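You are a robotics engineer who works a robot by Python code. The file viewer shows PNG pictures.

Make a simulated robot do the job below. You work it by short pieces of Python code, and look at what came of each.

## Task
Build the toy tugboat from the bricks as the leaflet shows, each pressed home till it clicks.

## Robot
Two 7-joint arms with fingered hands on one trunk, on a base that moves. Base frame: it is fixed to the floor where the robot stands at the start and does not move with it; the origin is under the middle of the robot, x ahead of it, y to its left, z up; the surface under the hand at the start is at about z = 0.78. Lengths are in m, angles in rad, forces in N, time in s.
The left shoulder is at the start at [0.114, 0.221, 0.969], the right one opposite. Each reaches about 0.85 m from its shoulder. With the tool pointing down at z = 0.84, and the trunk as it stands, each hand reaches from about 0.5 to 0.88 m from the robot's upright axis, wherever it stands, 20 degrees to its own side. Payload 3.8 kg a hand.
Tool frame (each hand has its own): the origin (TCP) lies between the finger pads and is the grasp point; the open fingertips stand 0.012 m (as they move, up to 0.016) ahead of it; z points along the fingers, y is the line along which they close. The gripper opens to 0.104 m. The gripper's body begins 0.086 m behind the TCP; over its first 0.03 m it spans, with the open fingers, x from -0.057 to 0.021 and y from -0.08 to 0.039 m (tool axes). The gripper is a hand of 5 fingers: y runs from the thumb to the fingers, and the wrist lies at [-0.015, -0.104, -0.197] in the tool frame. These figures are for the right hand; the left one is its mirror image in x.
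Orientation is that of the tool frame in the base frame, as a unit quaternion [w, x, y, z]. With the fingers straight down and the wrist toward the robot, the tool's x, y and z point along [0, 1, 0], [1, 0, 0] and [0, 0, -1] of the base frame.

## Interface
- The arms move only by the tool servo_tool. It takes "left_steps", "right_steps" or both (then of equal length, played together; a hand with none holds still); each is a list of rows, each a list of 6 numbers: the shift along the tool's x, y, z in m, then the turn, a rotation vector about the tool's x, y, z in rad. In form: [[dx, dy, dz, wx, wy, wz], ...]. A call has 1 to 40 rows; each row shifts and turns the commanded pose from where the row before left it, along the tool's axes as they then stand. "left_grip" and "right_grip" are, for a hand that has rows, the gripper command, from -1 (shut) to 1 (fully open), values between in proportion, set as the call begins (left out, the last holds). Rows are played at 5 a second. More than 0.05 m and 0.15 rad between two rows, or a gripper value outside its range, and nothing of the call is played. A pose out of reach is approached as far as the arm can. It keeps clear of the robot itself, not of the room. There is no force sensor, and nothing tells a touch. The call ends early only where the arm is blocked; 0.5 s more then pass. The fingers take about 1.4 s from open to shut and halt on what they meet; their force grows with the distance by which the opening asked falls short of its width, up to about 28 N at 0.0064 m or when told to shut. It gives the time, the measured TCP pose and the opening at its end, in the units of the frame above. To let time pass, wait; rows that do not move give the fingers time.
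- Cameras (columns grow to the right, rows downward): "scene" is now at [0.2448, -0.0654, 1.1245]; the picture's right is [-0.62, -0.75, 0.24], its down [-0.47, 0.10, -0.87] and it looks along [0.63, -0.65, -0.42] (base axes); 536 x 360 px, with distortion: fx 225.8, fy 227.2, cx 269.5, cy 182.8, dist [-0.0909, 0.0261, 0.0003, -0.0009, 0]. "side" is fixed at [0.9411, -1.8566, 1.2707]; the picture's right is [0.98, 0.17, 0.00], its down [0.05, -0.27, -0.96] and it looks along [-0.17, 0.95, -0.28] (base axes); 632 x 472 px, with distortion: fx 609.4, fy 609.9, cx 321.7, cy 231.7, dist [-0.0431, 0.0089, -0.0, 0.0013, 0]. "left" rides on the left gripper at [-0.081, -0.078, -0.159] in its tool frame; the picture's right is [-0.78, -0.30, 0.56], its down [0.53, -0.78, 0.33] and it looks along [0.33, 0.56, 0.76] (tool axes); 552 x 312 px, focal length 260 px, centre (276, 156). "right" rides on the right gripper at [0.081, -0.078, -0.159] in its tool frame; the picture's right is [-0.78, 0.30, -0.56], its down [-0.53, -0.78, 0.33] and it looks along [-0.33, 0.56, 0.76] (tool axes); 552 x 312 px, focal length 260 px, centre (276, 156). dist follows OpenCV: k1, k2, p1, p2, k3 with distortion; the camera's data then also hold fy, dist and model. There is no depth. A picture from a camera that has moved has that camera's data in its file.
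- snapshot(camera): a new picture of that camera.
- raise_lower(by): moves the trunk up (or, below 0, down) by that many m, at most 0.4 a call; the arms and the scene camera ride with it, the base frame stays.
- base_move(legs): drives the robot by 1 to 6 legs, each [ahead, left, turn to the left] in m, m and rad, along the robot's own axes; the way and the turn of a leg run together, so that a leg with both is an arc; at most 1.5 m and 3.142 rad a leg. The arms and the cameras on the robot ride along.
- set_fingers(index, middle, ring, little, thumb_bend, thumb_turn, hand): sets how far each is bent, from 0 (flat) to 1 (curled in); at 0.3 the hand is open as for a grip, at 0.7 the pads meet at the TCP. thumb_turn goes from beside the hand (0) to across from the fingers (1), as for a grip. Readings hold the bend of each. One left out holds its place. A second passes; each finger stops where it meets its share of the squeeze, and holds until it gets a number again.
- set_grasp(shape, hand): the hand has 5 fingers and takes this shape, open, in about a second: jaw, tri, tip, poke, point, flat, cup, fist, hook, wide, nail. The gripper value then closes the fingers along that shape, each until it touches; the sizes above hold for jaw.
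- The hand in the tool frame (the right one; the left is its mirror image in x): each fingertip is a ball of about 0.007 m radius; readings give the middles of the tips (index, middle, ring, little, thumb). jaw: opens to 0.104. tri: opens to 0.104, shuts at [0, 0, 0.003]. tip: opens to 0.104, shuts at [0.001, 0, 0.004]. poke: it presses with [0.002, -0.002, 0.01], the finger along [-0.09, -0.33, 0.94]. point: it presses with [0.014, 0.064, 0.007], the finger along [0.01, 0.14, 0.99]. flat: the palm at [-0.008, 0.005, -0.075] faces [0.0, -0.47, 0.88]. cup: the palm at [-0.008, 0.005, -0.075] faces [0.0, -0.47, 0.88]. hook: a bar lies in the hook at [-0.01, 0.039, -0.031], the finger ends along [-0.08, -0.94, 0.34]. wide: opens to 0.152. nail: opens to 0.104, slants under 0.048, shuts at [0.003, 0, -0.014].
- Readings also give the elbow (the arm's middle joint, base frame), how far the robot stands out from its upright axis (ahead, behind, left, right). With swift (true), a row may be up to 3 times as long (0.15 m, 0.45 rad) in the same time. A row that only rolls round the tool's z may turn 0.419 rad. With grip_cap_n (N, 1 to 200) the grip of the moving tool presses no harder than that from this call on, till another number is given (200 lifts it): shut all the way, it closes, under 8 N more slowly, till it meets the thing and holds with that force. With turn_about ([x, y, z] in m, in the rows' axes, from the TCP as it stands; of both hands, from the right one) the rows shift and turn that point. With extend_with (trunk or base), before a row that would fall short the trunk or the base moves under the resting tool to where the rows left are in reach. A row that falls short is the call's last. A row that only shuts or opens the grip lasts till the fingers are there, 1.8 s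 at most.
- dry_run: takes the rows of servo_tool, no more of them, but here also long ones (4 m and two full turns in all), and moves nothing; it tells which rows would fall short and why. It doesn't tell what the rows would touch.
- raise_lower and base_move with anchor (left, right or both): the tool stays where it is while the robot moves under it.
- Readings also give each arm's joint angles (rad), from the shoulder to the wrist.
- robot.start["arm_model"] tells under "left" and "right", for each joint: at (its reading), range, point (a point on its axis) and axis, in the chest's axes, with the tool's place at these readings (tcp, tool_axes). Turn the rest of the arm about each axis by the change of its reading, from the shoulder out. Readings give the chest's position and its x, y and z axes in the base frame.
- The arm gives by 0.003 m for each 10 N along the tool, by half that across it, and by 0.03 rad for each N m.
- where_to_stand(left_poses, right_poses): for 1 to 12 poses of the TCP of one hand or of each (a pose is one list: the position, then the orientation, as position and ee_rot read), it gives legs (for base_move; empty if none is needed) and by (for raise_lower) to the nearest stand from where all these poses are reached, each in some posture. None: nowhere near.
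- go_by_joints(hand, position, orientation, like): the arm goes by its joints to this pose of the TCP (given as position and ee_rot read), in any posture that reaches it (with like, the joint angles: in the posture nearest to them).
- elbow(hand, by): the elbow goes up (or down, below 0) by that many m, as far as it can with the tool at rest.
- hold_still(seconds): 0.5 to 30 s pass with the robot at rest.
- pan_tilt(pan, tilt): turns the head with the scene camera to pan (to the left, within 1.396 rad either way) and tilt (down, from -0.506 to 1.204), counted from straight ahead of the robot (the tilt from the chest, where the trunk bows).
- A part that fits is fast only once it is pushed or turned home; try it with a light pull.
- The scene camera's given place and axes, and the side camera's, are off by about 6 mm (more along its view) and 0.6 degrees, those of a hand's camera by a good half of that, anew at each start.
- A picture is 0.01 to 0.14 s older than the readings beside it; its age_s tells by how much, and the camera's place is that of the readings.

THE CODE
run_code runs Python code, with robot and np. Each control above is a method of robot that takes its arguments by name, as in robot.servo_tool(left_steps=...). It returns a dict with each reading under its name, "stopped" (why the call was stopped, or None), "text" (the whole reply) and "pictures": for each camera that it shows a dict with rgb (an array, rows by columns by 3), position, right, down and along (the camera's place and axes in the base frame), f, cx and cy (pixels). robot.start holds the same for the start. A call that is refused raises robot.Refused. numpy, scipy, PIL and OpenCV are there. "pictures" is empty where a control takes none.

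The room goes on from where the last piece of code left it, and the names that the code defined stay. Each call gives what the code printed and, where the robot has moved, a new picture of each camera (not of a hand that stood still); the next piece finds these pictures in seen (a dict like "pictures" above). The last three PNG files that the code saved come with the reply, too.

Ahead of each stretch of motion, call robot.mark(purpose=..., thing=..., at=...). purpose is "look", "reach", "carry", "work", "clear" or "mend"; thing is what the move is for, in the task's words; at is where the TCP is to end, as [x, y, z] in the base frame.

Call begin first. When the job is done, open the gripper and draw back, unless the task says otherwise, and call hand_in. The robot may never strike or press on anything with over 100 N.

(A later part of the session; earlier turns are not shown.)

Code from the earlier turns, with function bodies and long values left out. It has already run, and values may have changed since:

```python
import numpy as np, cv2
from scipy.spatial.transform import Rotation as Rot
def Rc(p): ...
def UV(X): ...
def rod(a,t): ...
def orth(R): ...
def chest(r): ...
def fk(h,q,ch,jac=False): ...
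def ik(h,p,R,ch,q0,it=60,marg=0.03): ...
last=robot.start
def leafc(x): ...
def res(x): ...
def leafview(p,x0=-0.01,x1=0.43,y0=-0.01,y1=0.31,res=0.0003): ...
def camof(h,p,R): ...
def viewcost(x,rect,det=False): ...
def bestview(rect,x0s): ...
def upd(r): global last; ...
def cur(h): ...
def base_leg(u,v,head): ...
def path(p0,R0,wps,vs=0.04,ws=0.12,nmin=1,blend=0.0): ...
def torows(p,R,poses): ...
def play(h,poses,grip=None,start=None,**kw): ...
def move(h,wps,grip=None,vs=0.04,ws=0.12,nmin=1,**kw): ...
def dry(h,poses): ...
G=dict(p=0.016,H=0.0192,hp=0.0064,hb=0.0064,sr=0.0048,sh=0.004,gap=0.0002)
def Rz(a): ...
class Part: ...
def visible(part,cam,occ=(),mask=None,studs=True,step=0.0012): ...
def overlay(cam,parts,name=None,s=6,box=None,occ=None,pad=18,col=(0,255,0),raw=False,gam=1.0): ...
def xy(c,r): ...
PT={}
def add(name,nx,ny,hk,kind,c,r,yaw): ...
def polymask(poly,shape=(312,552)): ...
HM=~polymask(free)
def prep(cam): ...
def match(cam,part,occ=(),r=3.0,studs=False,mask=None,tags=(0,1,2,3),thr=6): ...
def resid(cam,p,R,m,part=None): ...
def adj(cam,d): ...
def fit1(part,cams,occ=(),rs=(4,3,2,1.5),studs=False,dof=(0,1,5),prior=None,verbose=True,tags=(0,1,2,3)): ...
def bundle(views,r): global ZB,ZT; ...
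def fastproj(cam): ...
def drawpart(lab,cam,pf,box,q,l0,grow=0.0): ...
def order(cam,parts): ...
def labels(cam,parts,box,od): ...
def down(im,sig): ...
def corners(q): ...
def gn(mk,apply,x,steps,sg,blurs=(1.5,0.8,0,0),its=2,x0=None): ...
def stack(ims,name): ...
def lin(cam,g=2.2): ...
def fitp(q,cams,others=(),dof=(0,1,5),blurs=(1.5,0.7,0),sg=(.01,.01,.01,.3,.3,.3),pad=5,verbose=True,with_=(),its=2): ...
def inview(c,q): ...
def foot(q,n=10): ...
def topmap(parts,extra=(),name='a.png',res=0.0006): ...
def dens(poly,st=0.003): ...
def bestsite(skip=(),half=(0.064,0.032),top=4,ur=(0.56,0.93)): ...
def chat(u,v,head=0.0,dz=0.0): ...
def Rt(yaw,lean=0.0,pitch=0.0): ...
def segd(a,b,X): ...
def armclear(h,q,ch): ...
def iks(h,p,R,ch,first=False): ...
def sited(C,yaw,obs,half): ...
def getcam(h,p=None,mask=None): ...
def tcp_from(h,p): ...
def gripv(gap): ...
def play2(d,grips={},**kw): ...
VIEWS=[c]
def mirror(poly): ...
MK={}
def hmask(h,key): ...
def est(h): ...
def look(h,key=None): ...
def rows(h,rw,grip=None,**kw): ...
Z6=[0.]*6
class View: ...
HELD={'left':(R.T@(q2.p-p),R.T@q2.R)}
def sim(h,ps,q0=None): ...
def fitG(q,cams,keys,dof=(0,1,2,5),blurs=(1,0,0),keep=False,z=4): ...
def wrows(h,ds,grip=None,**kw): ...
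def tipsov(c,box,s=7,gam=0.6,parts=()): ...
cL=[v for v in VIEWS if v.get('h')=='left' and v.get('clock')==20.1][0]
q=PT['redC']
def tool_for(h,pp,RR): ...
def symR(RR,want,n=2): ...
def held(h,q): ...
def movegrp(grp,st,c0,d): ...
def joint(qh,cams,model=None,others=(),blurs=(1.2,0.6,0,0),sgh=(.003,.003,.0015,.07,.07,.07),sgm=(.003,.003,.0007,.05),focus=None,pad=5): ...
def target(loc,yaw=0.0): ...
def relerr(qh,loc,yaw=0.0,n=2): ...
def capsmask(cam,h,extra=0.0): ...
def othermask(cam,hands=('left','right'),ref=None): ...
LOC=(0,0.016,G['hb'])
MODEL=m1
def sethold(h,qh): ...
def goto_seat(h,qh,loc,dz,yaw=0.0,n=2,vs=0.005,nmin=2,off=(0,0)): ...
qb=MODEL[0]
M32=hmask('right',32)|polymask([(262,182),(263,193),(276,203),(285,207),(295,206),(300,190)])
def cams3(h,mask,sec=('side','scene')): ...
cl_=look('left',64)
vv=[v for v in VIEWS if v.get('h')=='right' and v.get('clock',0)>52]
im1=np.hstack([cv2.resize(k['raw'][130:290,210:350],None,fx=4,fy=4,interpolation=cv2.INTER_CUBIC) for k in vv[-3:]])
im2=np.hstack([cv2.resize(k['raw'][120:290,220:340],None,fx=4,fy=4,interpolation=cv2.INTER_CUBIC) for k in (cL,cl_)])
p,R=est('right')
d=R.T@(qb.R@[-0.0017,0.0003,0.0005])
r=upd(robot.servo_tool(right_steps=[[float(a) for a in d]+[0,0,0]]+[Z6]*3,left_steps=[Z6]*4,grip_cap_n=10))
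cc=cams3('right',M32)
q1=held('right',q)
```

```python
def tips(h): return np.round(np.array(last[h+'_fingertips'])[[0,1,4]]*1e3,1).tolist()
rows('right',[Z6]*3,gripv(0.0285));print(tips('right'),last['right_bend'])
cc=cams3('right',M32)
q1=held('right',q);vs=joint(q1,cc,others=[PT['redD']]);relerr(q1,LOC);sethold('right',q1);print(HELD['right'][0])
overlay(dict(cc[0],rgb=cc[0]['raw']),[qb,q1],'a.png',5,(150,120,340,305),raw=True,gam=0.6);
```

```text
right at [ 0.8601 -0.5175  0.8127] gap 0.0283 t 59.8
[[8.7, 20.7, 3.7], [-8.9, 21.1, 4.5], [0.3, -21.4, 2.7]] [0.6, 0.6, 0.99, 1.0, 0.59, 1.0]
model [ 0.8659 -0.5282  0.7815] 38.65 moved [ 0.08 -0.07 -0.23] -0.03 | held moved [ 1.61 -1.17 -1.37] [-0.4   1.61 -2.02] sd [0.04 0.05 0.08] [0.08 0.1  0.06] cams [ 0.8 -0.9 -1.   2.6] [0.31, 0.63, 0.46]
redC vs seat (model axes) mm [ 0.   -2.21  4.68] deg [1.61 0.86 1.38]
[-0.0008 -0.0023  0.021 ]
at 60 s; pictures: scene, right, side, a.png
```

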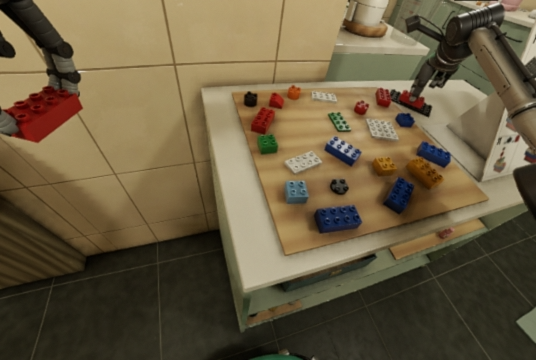

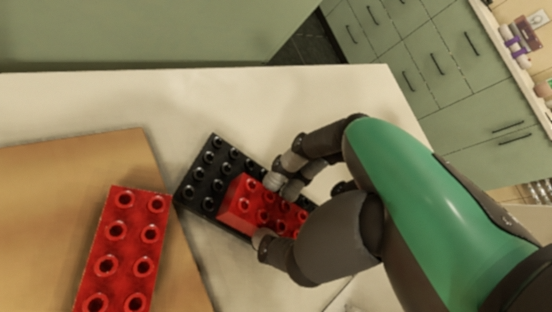

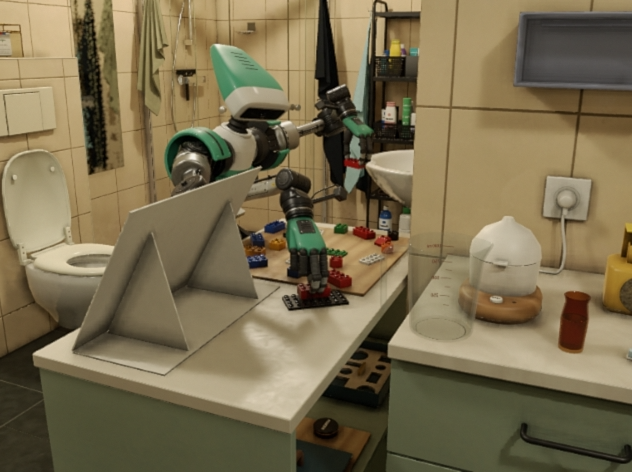

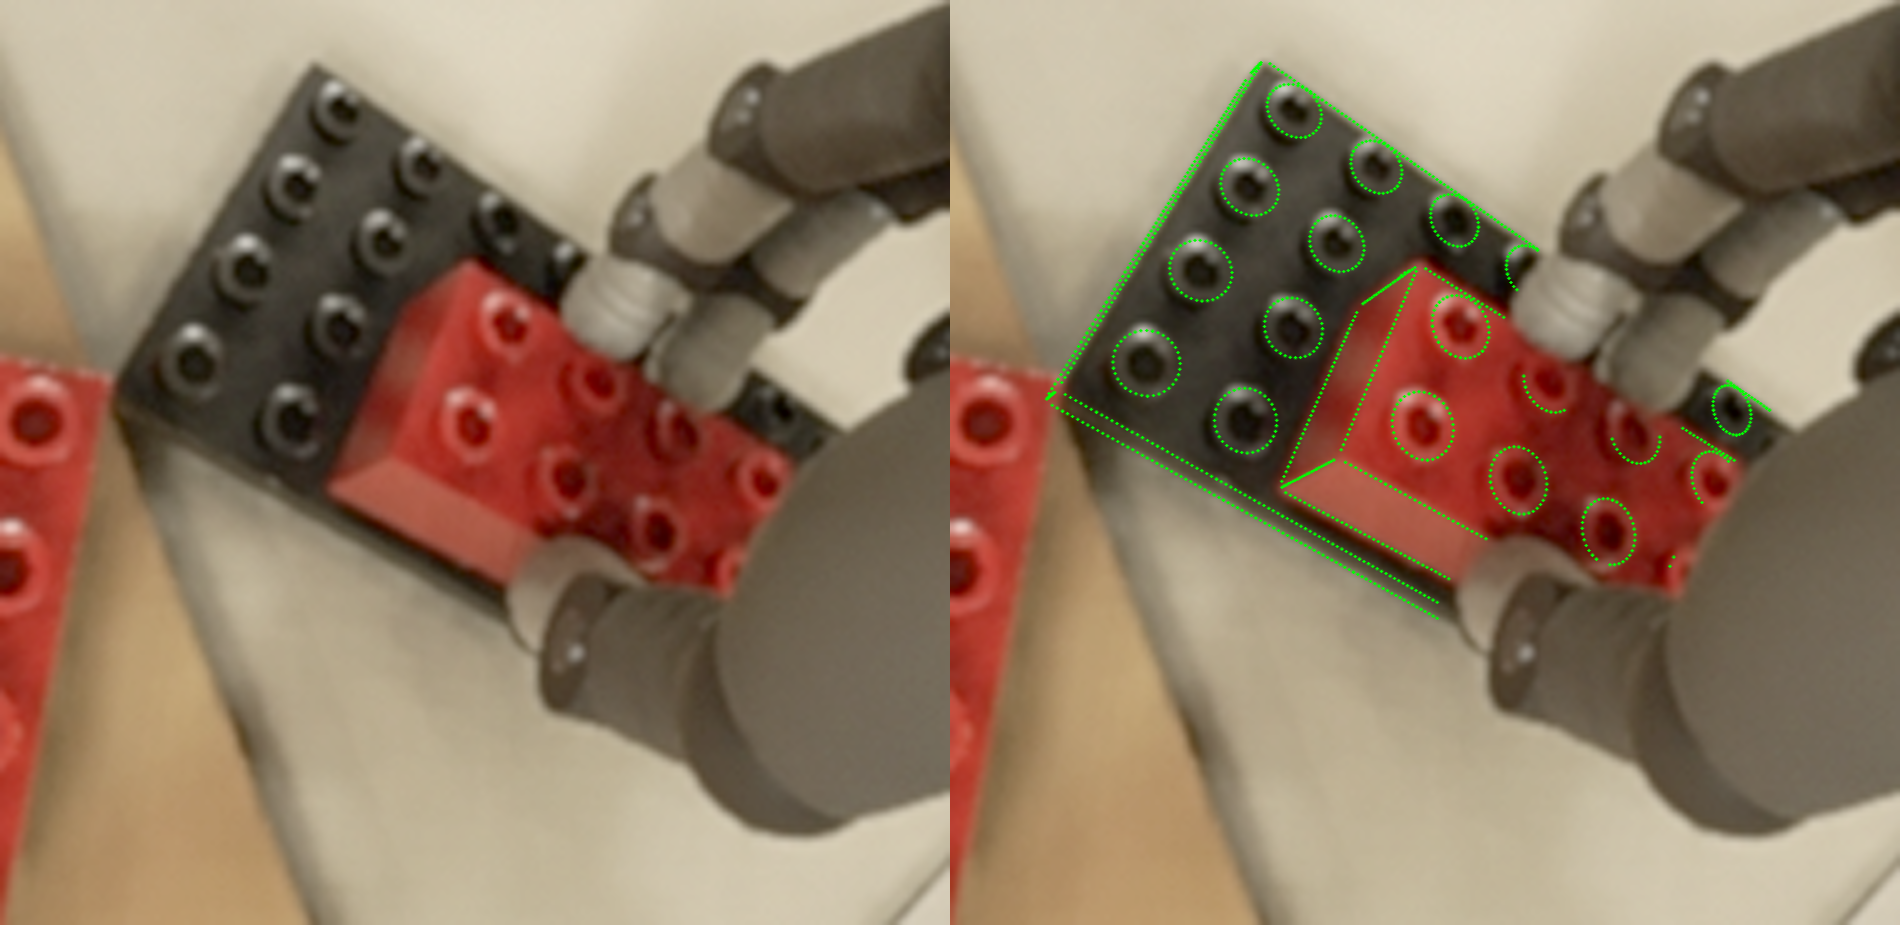

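```python
tp,TR=target(LOC);TR=symR(TR,q1.R);st=est('right')
Rd=Rz(np.radians(-1.4));pt=st[0]+qb.R@[0,0.0022,0]
play('right',[(pt+[0,0,0.0005],Rd@st[1]),(pt+[0,0,0.0005],Rd@st[1]),(pt-[0,0,0.001],Rd@st[1])],start=st);print(tips('right'))
cc=cams3('right',hmask('right',32)|polymask([(260,178),(263,190),(276,195),(285,203),(295,206),(300,190)]))
q1=held('right',q);vs=joint(q1,cc,others=[PT['redD']]);relerr(q1,LOC);sethold('right',q1);print(HELD['right'][0])
overlay(dict(cc[0],rgb=cc[0]['raw']),[qb,q1],'a.png',5,(150,120,340,305),raw=True,gam=0.6);
```

```text
right at [ 0.8591 -0.5161  0.8121] err mm [ 1.4  0.3 -0.6] deg [-0.16 -0.   -0.18] gap 0.0272 t 60.9
[[8.7, 20.7, 3.7], [-8.9, 21.1, 4.5], [-0.4, -23.0, 3.3]]
model [ 0.8665 -0.5272  0.7796] 38.52 moved [ 0.63  1.07 -1.89] -0.12 | held moved [-0.2   0.13 -0.06] [-1.24 -1.03  0.16] sd [0.04 0.06 0.08] [0.1  0.11 0.07] cams [-0.1 -0.5 -3.3  0.8] [0.35, 0.66, 0.48]
redC vs seat (model axes) mm [-0.36 -0.13  3.79] deg [ 0.06  0.7  -0.15]
[-0.0009 -0.0023  0.0211]
at 61 s; pictures: scene, side, a.png
```

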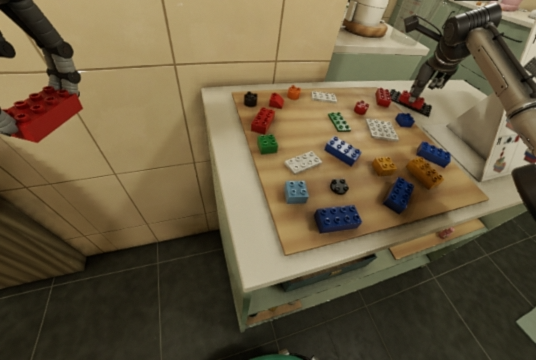

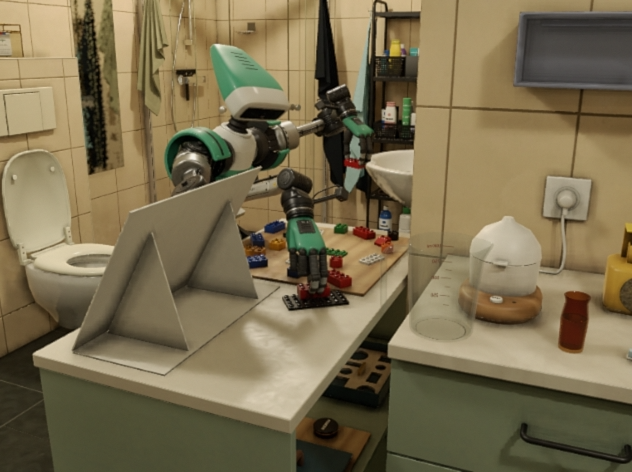

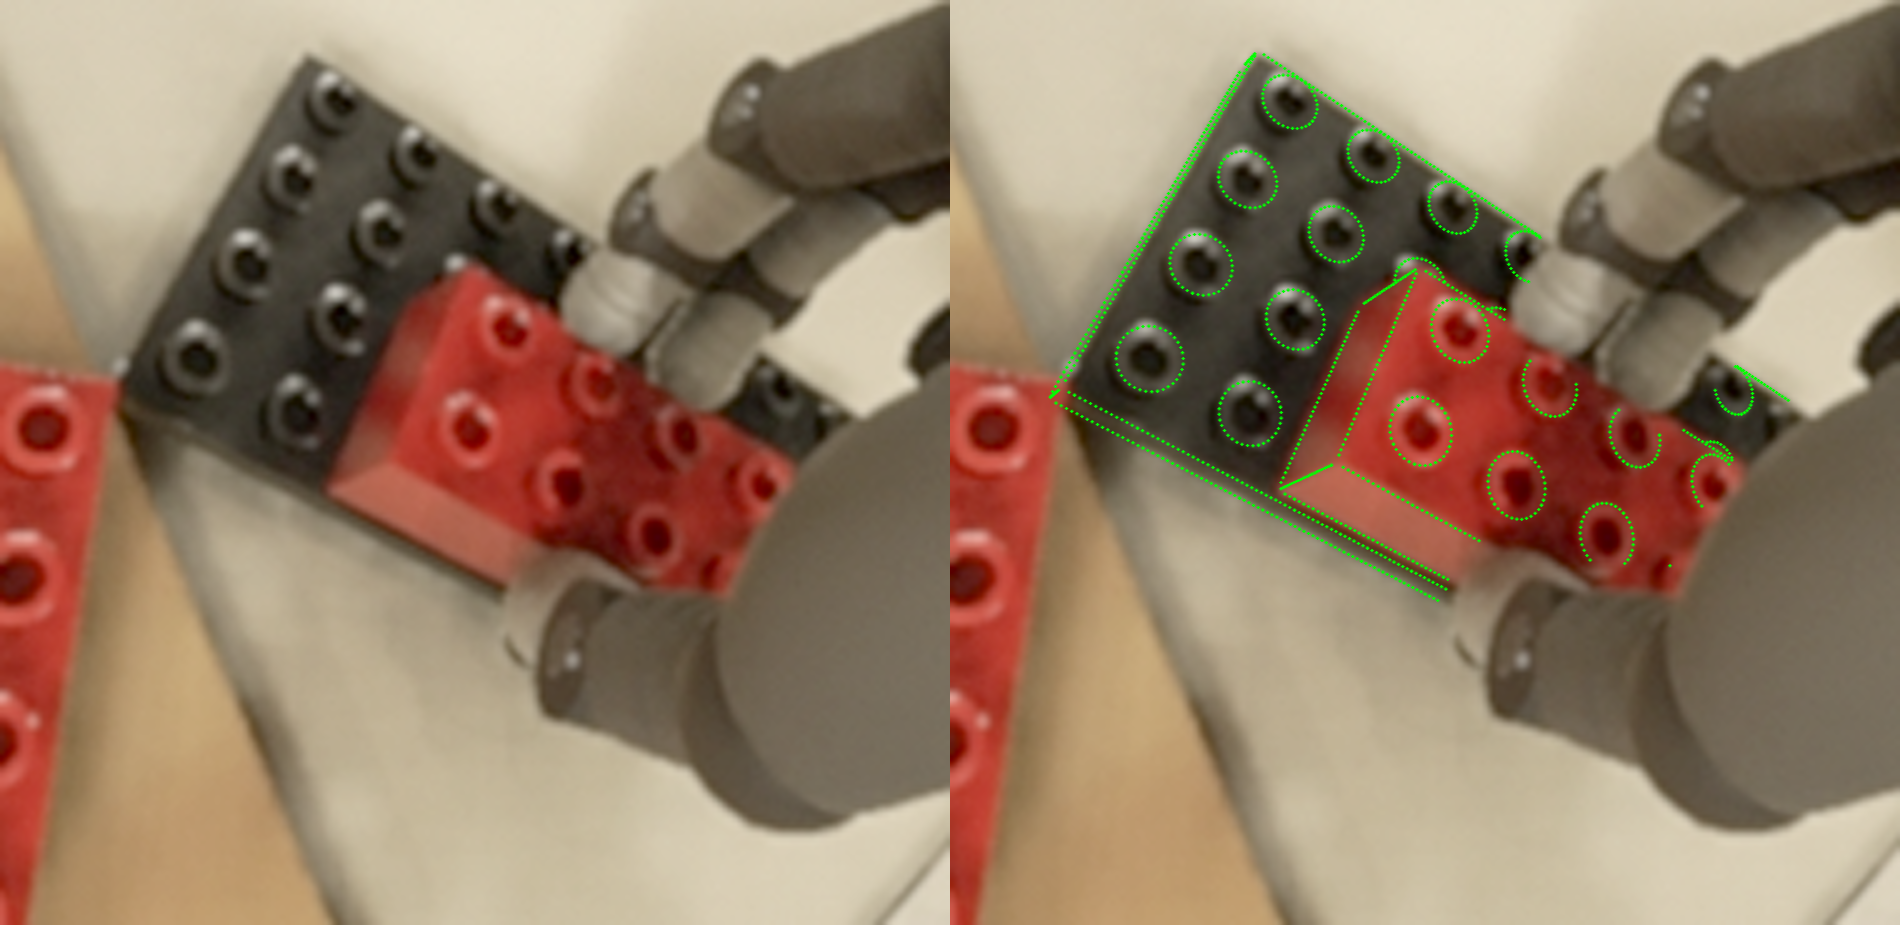

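```python
robot.mark(purpose='work',thing='red 2x4 brick',at=list(cur('right')[0]-[0,0,0.004]))
wrows('right',[(0,0,-0.002),(0,0,-0.0025),(0,0,-0.0025)]);print(tips('right'))
ML=hmask('right',32)|polymask([(260,178),(263,190),(276,195),(285,203),(295,206),(300,190)])
cc=cams3('right',ML)
q1=held('right',q);q1.p[2]=max(q1.p[2],qb.p[2]+G['hb']+0.001);vs=joint(q1,cc,others=[PT['redD']],sgh=(.003,.003,.004,.07,.07,.07));relerr(q1,LOC);sethold('right',q1);print(HELD['right'][0],UV(est('right')[0]))
overlay(dict(cc[0],rgb=cc[0]['raw']),[qb,q1],'a.png',5,(150,120,340,305),raw=True,gam=0.6);
```

```text
right at [ 0.8581 -0.5161  0.8041] gap 0.0269 t 62.0
[[8.7, 20.7, 3.7], [-8.9, 21.1, 4.5], [-0.4, -23.0, 3.3]]
model [ 0.867  -0.5267  0.7797] 38.48 moved [0.5  0.5  0.08] -0.04 | held moved [0.64 0.29 2.96] [-0.42 -0.45 -0.21] sd [0.04 0.06 0.09] [0.1  0.11 0.07] cams [-0.   0.3 -2.5 -0.7] [0.32, 0.62, 0.43]
redC vs seat (model axes) mm [-0.31 -0.08  3.87] deg [-0.55  0.69 -0.22]
[-0.0002 -0.0018  0.0135] [ 0.858  -0.5153  0.8035]
at 62 s; pictures: scene, right, side, a.png
```

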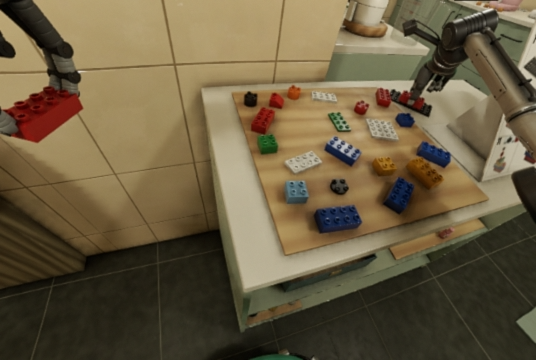

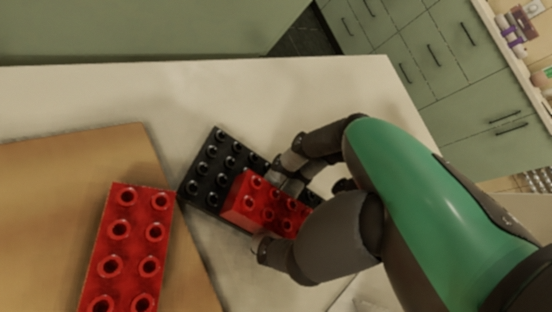

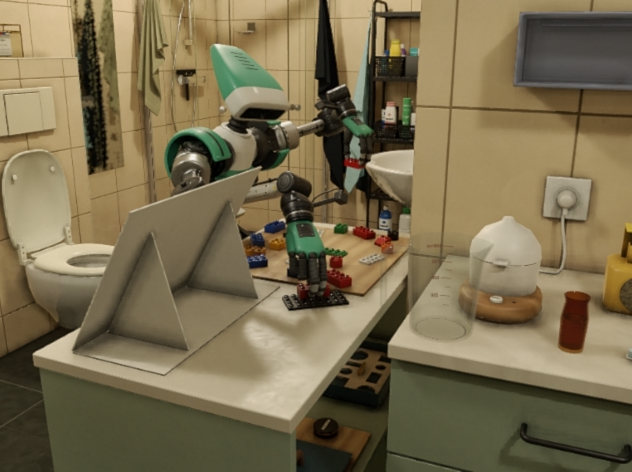

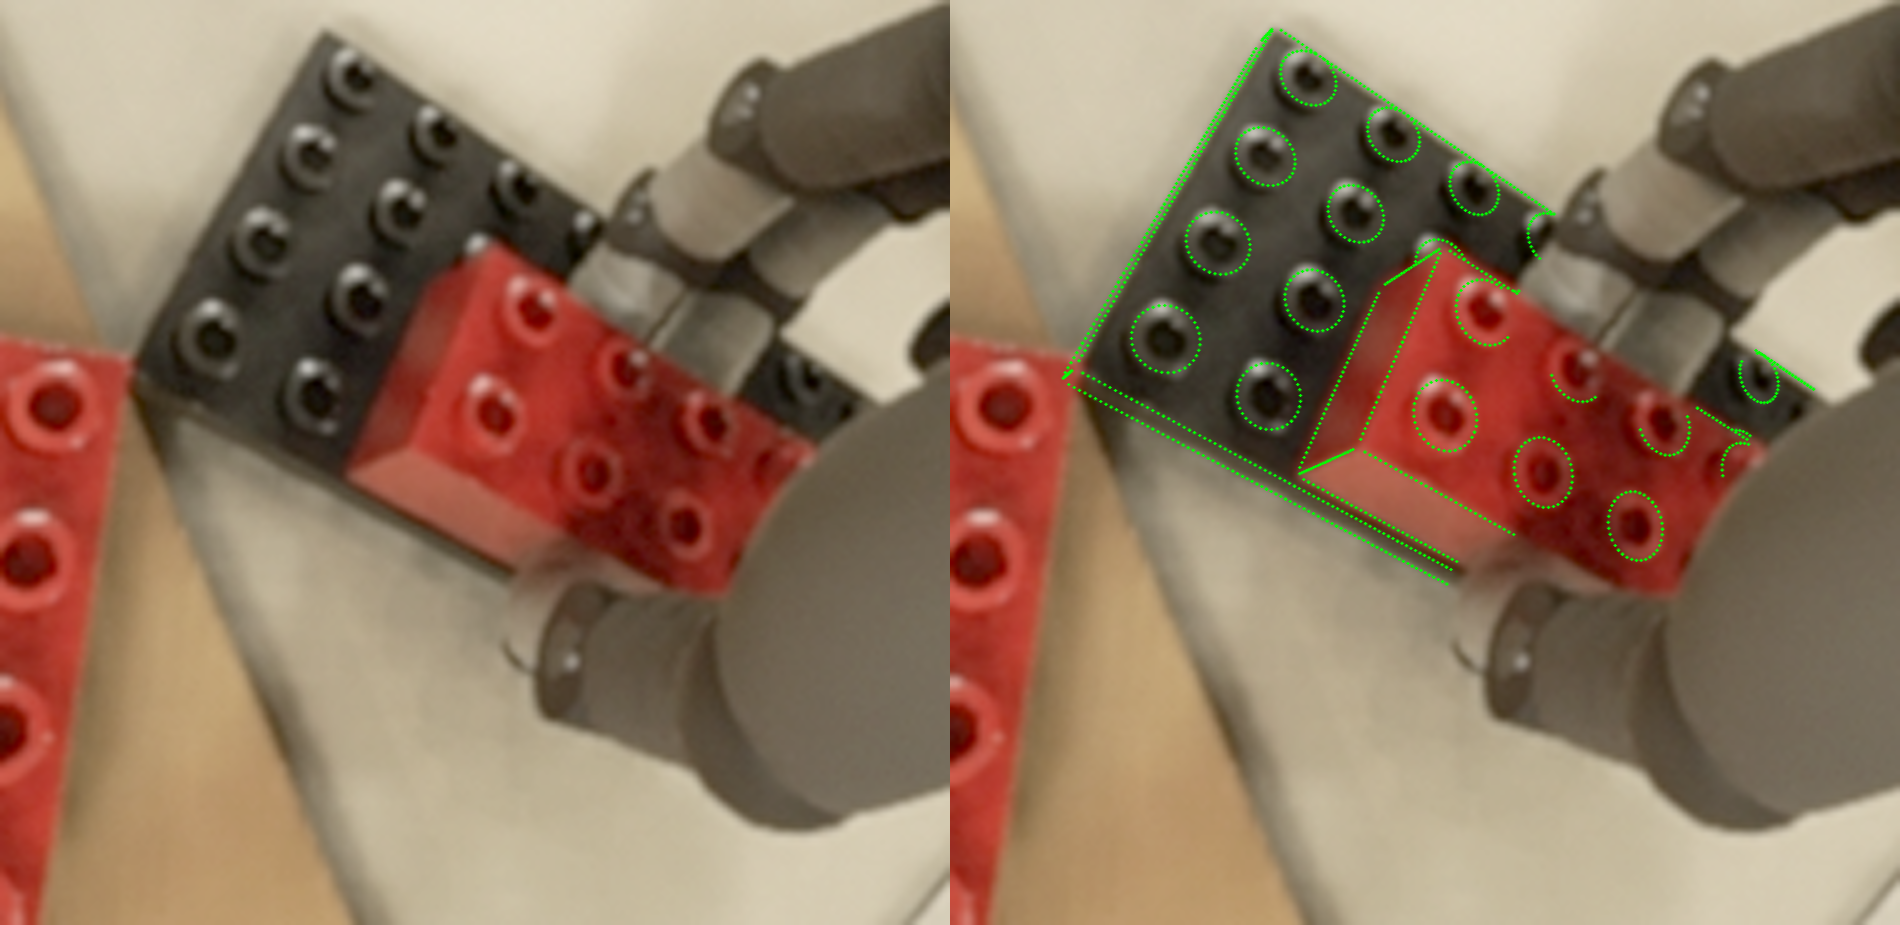

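```python
wrows('right',[(0,0,0.0035),(0,0,0)])
wrows('right',[(0,0,0),(0,0,0),(0,0,-0.001)],gripv(0.019),grip_cap_n=200);print(tips('right'))
wrows('right',[(0,0,-0.003),(0,0,-0.003),(0,0,-0.002)]);print(tips('right'))
cc=cams3('right',M32)
q1.p[2]-=0.002;vs=joint(q1,cc,others=[PT['redD']],sgh=(.003,.003,.004,.07,.07,.07));relerr(q1,LOC);sethold('right',q1);print(HELD['right'][0],UV(est('right')[0]))
overlay(dict(cc[0],rgb=cc[0]['raw']),[qb,q1],'a.png',5,(150,120,340,305),raw=True,gam=0.6);
```

```text
right at [ 0.8585 -0.5144  0.8083] gap 0.0267 t 62.7
right at [ 0.8587 -0.5144  0.8083] gap 0.0232 t 64.0
[[8.6, 19.1, 4.0], [-8.9, 21.1, 4.5], [-0.2, -19.6, 3.4]]
right at [ 0.8574 -0.5157  0.8033] gap 0.0246 t 65.2
[[8.0, 20.1, 3.9], [-9.1, 20.2, 3.9], [-0.2, -19.6, 3.4]]
model [ 0.8675 -0.5278  0.7796] 37.4 moved [ 0.46 -1.15 -0.15] -1.08 | held moved [ 0.77 -0.88  1.7 ] [ 0.05 -0.01 -0.98] sd [0.04 0.07 0.09] [0.11 0.12 0.08] cams [-0.2  0.2 -2.6 -0.1] [0.31, 0.61, 0.47]
redC vs seat (model axes) mm [-0.2  -0.05  3.72] deg [-0.52  0.64 -0.12]
[-0.0003 -0.0009  0.0124] [ 0.8582 -0.5154  0.8021]
at 65 s; pictures: scene, side, a.png
```

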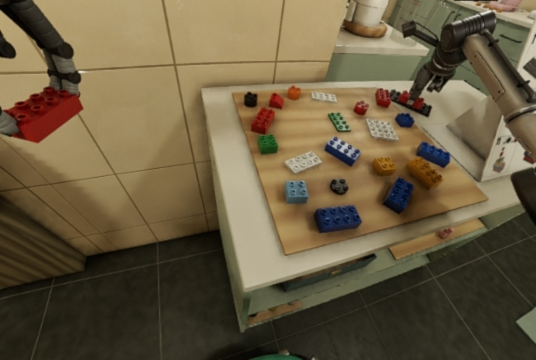

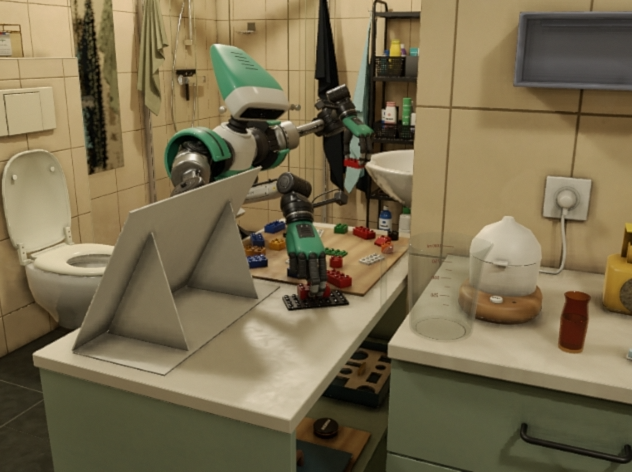

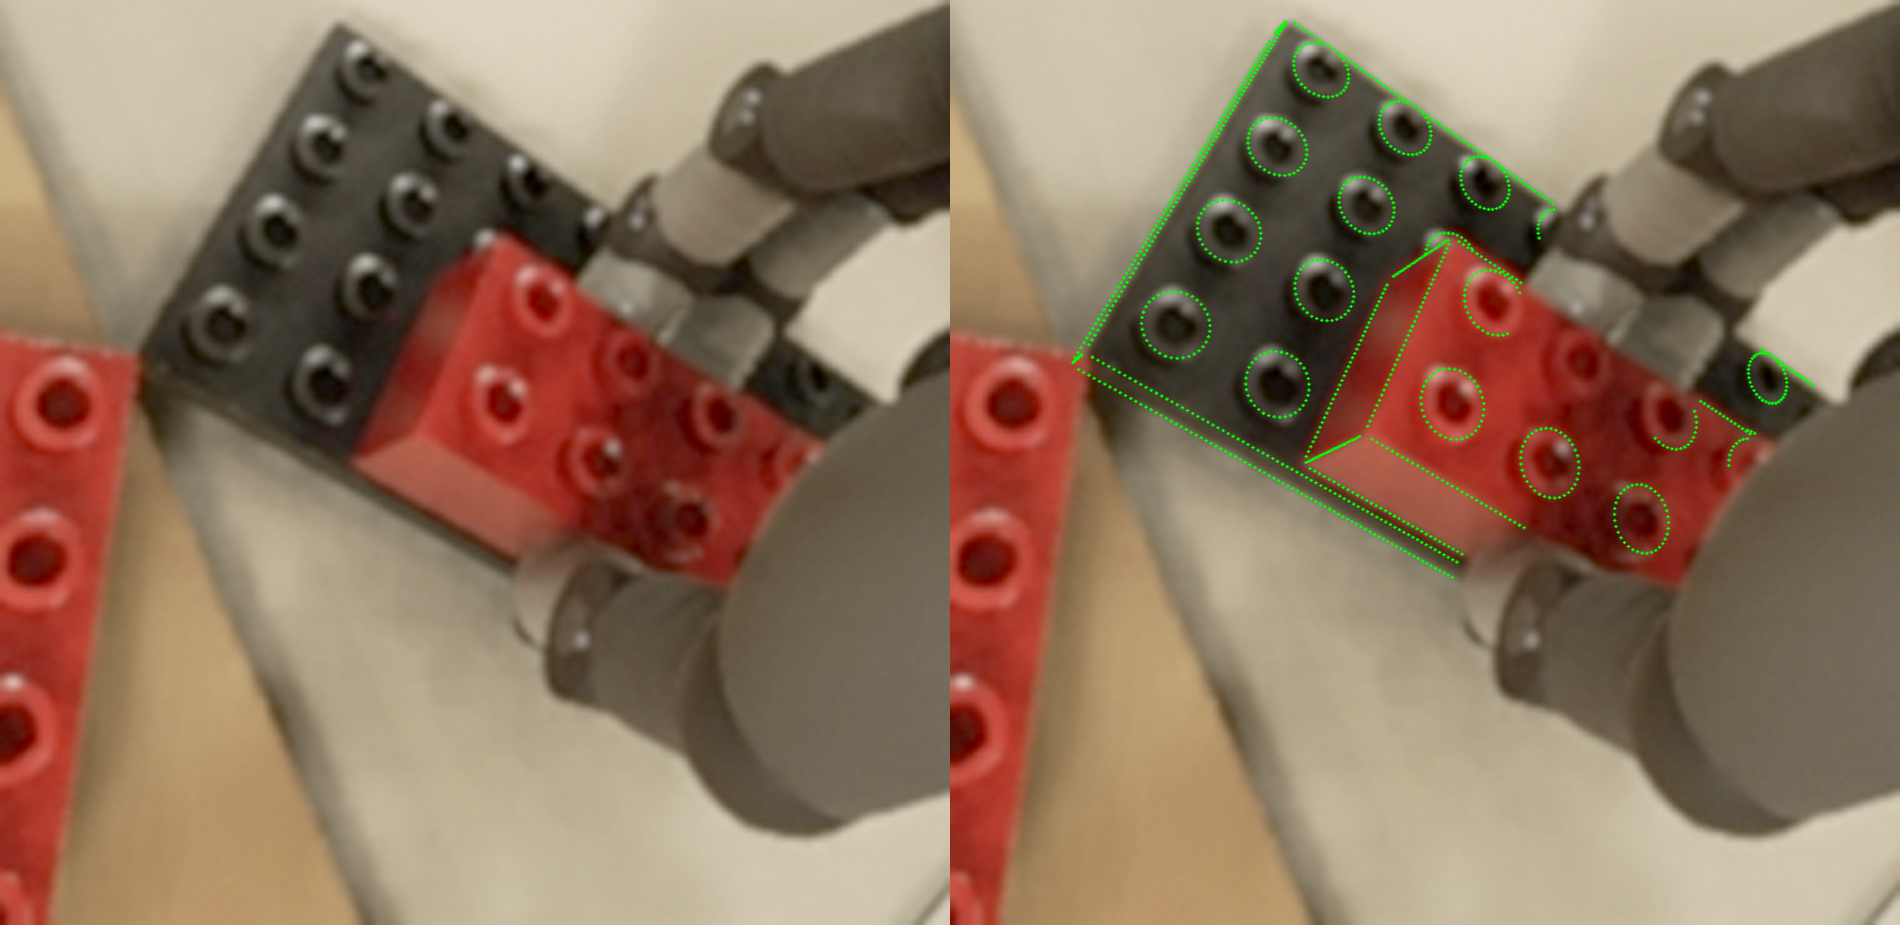

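```python
wrows('right',[(0,0,0),(0,0,0.004),(0,0,0.012),(0,0,0.014)],gripv(0.036))
d=UV(q1.p-est('right')[0]);print(d)
wrows('right',[(d[0],d[1],0),(0,0,0),(0,0,0),(0,0,-0.003)],gripv(0.0005));print(tips('right'))
z0=cur('right')[0][2];zc=z0
for k in range(4):
    wrows('right',[(0,0,-0.004)]);zc-=0.004;print('cmd',round(zc,4),'lag mm',round((cur('right')[0][2]-zc)*1e3,1),tips('right'))
MK[0]=mirror([(551,240),(440,150),(365,108),(340,116),(302,140),(280,160),(266,178),(258,196),(258,215),(256,232),(262,248),(286,262),(306,275),(360,265),(400,311),(551,311)])
cc=cams3('right',hmask('right',0))
q1.p[2]-=0.002;vs=joint(q1,cc,others=[PT['redD']],sgh=(.003,.003,.004,.07,.07,.07));relerr(q1,LOC)
overlay(dict(cc[0],rgb=cc[0]['raw']),[qb,q1],'a.png',5,(150,120,340,305),raw=True,gam=0.6);
```

```text
right at [ 0.8579 -0.5158  0.83  ] gap 0.0379 t 67.2
[ 0.001   0.0013 -0.0398]
right at [ 0.8599 -0.5142  0.8274] gap 0.0089 t 68.5
[[9.2, 9.7, 3.8], [-9.0, 10.0, 4.3], [0.0, -13.2, 3.1]]
right at [ 0.8577 -0.5137  0.8234] gap 0.0002 t 69.4
cmd 0.8234 lag mm 0.0 [[9.4, 1.0, 3.2], [-8.5, 2.3, 3.4], [0.3, -2.4, 1.6]]
right at [ 0.8589 -0.5128  0.8211] gap 0.0002 t 70.1
cmd 0.8194 lag mm 1.7 [[9.4, 1.0, 3.2], [-8.3, 0.1, 1.5], [0.4, 1.6, 1.1]]
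right at [ 0.8589 -0.5126  0.8213] gap 0.0002 t 70.9
cmd 0.8154 lag mm 5.9 [[9.4, 1.0, 3.2], [-8.7, -0.2, 2.1], [0.2, 2.9, 0.5]]
right at [ 0.8586 -0.5131  0.8213] gap 0.0002 t 71.6
cmd 0.8114 lag mm 9.9 [[9.4, 1.0, 3.2], [-8.6, -0.6, 2.9], [0.4, 1.1, -0.7]]
model [ 0.8663 -0.5295  0.7795] 34.2 moved [-1.15 -1.69 -0.06] -3.2 | held moved [-0.43 -1.16  1.52] [ 0.1   0.35 -3.29] sd [0.04 0.07 0.1 ] [0.1  0.12 0.08] cams [-0.7  0.1 -2.1  0.2] [0.26, 0.62, 0.48]
redC vs seat (model axes) mm [-0.24 -0.    3.31] deg [-0.23  0.87 -0.2 ]
at 72 s; pictures: scene, right, side, a.png
```

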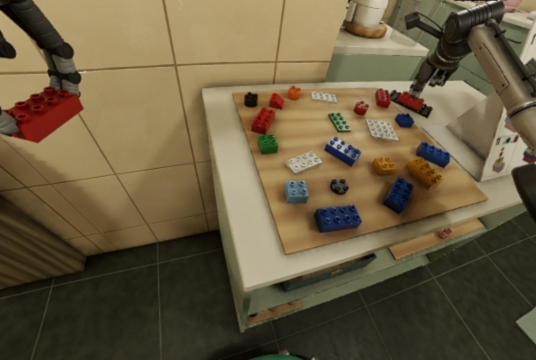

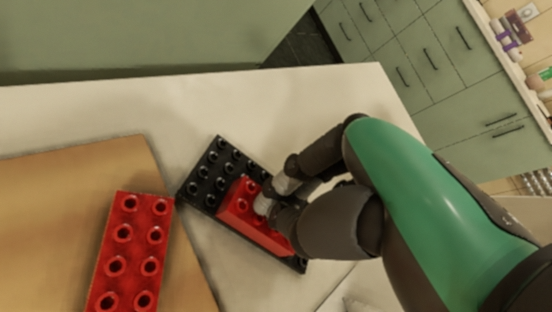

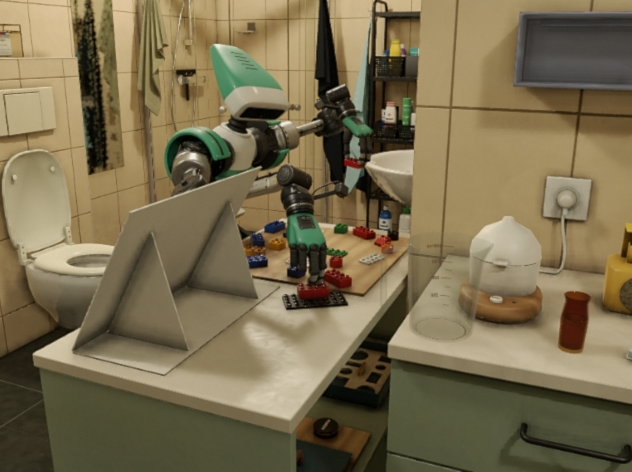

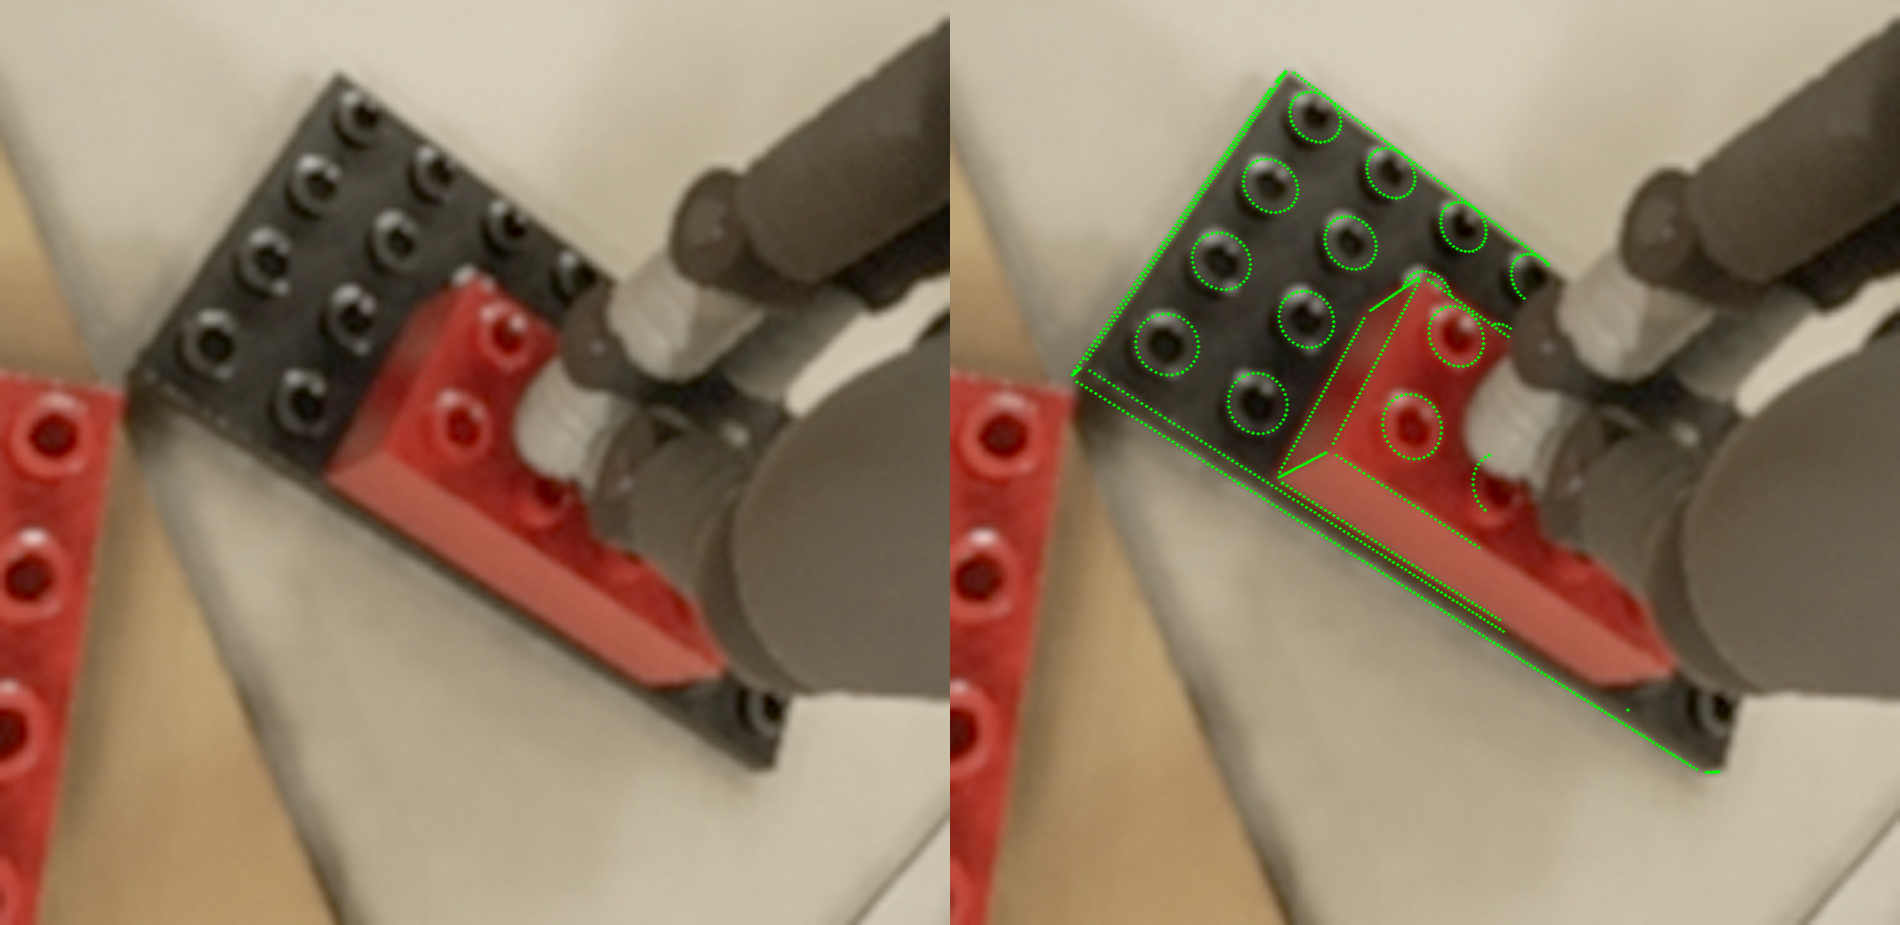

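```python
r=wrows('right',[(0,0,-0.0035),(0,0,-0.0035),(0,0,0)]);zc-=0.007;print('cmd',round(zc,4),'lag mm',round((cur('right')[0][2]-zc)*1e3,1),tips('right'));print(r['text'])
cc=cams3('right',hmask('right',0))
q1.p[2]-=0.0015;vs=joint(q1,cc,others=[PT['redD']],sgh=(.003,.003,.004,.07,.07,.07));relerr(q1,LOC)
overlay(dict(cc[0],rgb=cc[0]['raw']),[qb,q1],'a.png',5,(150,120,340,305),raw=True,gam=0.6);
```

```text
right at [ 0.8599 -0.5127  0.8177] gap 0.0002 t 72.3
cmd 0.8044 lag mm 13.3 [[9.4, 1.0, 3.2], [-9.5, 0.4, 1.8], [0.4, 1.1, -0.7]]
clock: 72.3
left_position: [0.7215, 0.061, 0.9481]
left_ee_rot: [0.002, 0.898, 0.44, -0.001]
left_finger_gap: 0.044
left_shape: tri
left_bend: [0.55, 0.54, 1.0, 1.0, 0.49, 1.0]
left_fingertips: [[-0.0097, 0.0266, 0.0047], [0.0079, 0.0267, 0.0048], [0.0242, -0.0043, -0.066], [0.0369, -0.0052, -0.0712], [0.0004, -0.0402, 0.0035]]
left_joint angles: [2.272, 1.023, -1.34, 2.145, 1.566, -1.415, 0.742]
left_elbow: [0.585, 0.4354, 1.0337]
right_position: [0.7261, -0.6892, 0.8177]
right_ee_rot: [0.023, 0.975, 0.221, 0.006]
right_finger_gap: 0.0002
right_shape: tri
right_bend: [0.71, 0.72, 0.97, 0.99, 0.73, 1.0]
right_fingertips: [[0.0094, 0.001, 0.0032], [-0.0095, 0.0004, 0.0018], [-0.0245, -0.0066, -0.0592], [-0.0361, -0.0064, -0.0644], [0.0004, 0.0011, -0.0007]]
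right_joint angles: [1.534, 1.018, -0.7, 1.033, 0.648, -1.358, 0.728]
right_elbow: [0.3772, -0.4571, 0.9219]
right joints allow a turn about the tool's z of: [0.698, -1.047]
trunk travel left (down, up): [-0.075, 0.381]
robot x, y, heading: [0.2103, 0.0541, -0.226]
stands out: [0.707, 0.376, 0.526, 0.665]
chest position: [0.2835, 0.0416, 0.9833]
chest axes: [[0.9067, -0.2072, -0.3674], [0.2219, 0.9751, -0.0024], [0.3588, -0.0794, 0.93]]
head pan, tilt: [-0.302, 0.529]
model [ 0.866  -0.5288  0.7797] 34.16 moved [-0.35  0.73  0.17] -0.04 | held moved [-0.42  0.85 -0.73] [ 0.03 -0.14  0.24] sd [0.05 0.06 0.11] [0.13 0.16 0.1 ] cams [-0.4  0.  -2.3 -0.2] [0.32, 0.67, 0.48]
redC vs seat (model axes) mm [-0.22  0.12  0.91] deg [-0.29  0.74  0.08]
at 72 s; pictures: scene, right, side, a.png
```

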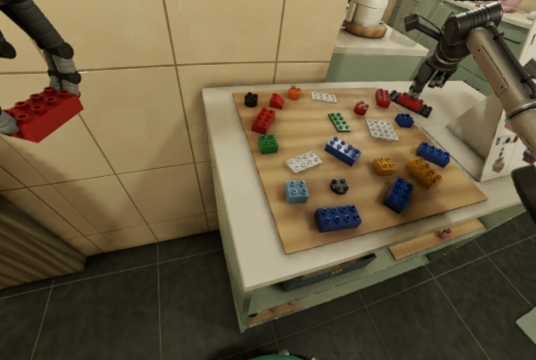

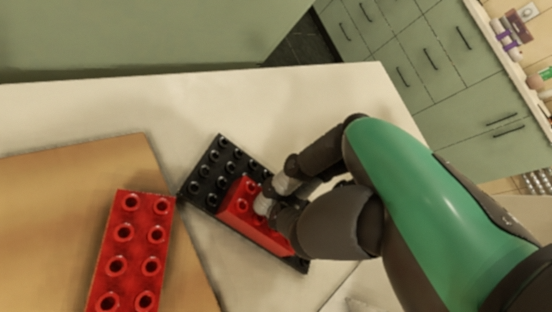

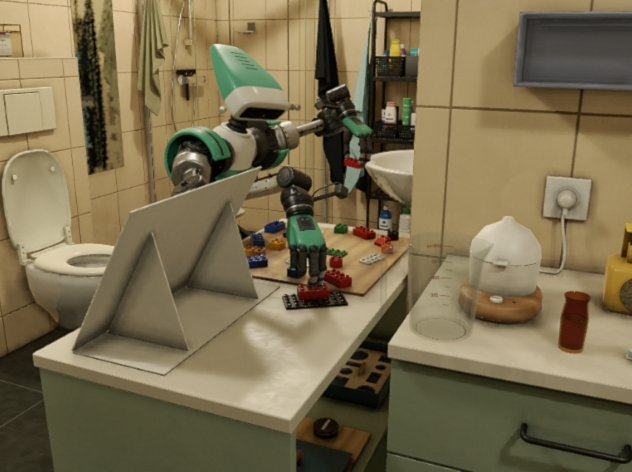

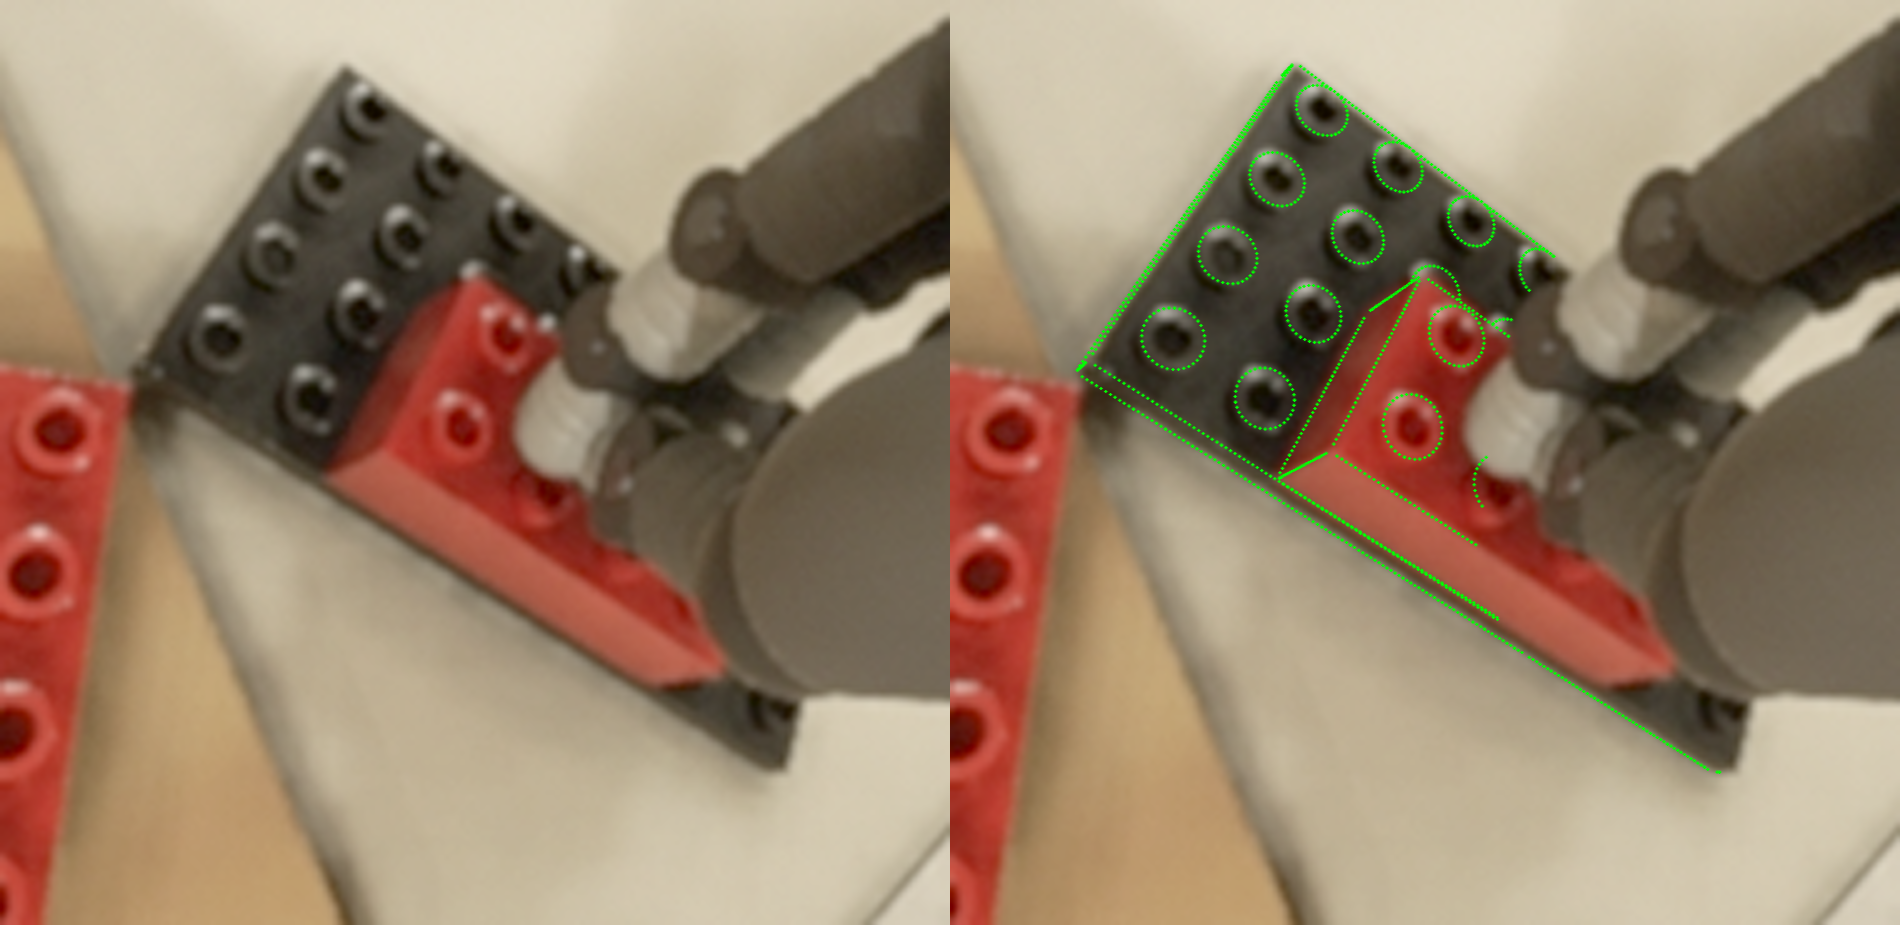

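```python
ref=None
for v in VIEWS:
    if v.get('h')=='scene' and v.get('clock',0)>54:
        n=v['nom']
        if ref is None: ref=n
        print(v['clock'],UV(np.array(n['position'])-ref['position'])*1e3,UV(Rot.from_matrix(Rc(n)@Rc(ref).T).as_rotvec())*1e3)
for v in VIEWS:
    if v.get('h')=='right' and v.get('clock',0)>60: p,R=tcp_from('right',v['nom']);print(v['clock'],UV(p),np.degrees(UV(Rot.from_matrix(R@Rt(-51).T).as_rotvec())))
vv=[v for v in VIEWS if v.get('h')=='side' and v.get('clock',0)>64];ss=[v for v in VIEWS if v.get('h')=='scene' and v.get('clock',0)>64]
stack([np.hstack([cv2.resize(k['raw'][275:315,280:350],None,fx=9,fy=9,interpolation=cv2.INTER_CUBIC) for k in vv]),np.hstack([cv2.resize(k['raw'][80:122,380:440],None,fx=10,fy=10,interpolation=cv2.INTER_CUBIC) for k in ss])],'a.png')
```

```text
55.2 [0. 0. 0.] [0. 0. 0.]
56.5 [-0.066   0.2927  0.    ] [-0.2522 -0.0702  0.0208]
57.8 [-0.066   0.2927  0.    ] [-0.2218 -0.0633 -0.015 ]
59.8 [-0.066   0.2927  0.    ] [-0.2437 -0.108   0.0397]
60.9 [-0.305   0.4438  0.1   ] [-0.3723 -0.2832  0.0531]
62.0 [-0.305   0.4438  0.1   ] [-0.3851 -0.3121  0.0531]
65.2 [-0.9247  0.9192  0.4   ] [-0.9293 -1.0736  0.0511]
71.6 [-1.8934  2.0335  0.7   ] [-2.0251 -2.152   0.0858]
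72.3 [-2.557  2.704  0.9  ] [-2.7157 -2.8149  0.1164]
60.9 [ 0.8581 -0.5157  0.811 ] [-1.5443 -0.7934 -1.0917]
62.0 [ 0.858  -0.5153  0.8035] [-1.6028 -0.7372 -0.9852]
65.2 [ 0.8582 -0.5154  0.8021] [-1.6819 -1.0145 -0.9687]
71.6 [ 0.8597 -0.5135  0.8195] [-1.8519 -1.4825 -0.8659]
72.3 [ 0.8592 -0.5128  0.8167] [-1.8119 -1.6788 -0.8611]
at 72 s; pictures: a.png
```

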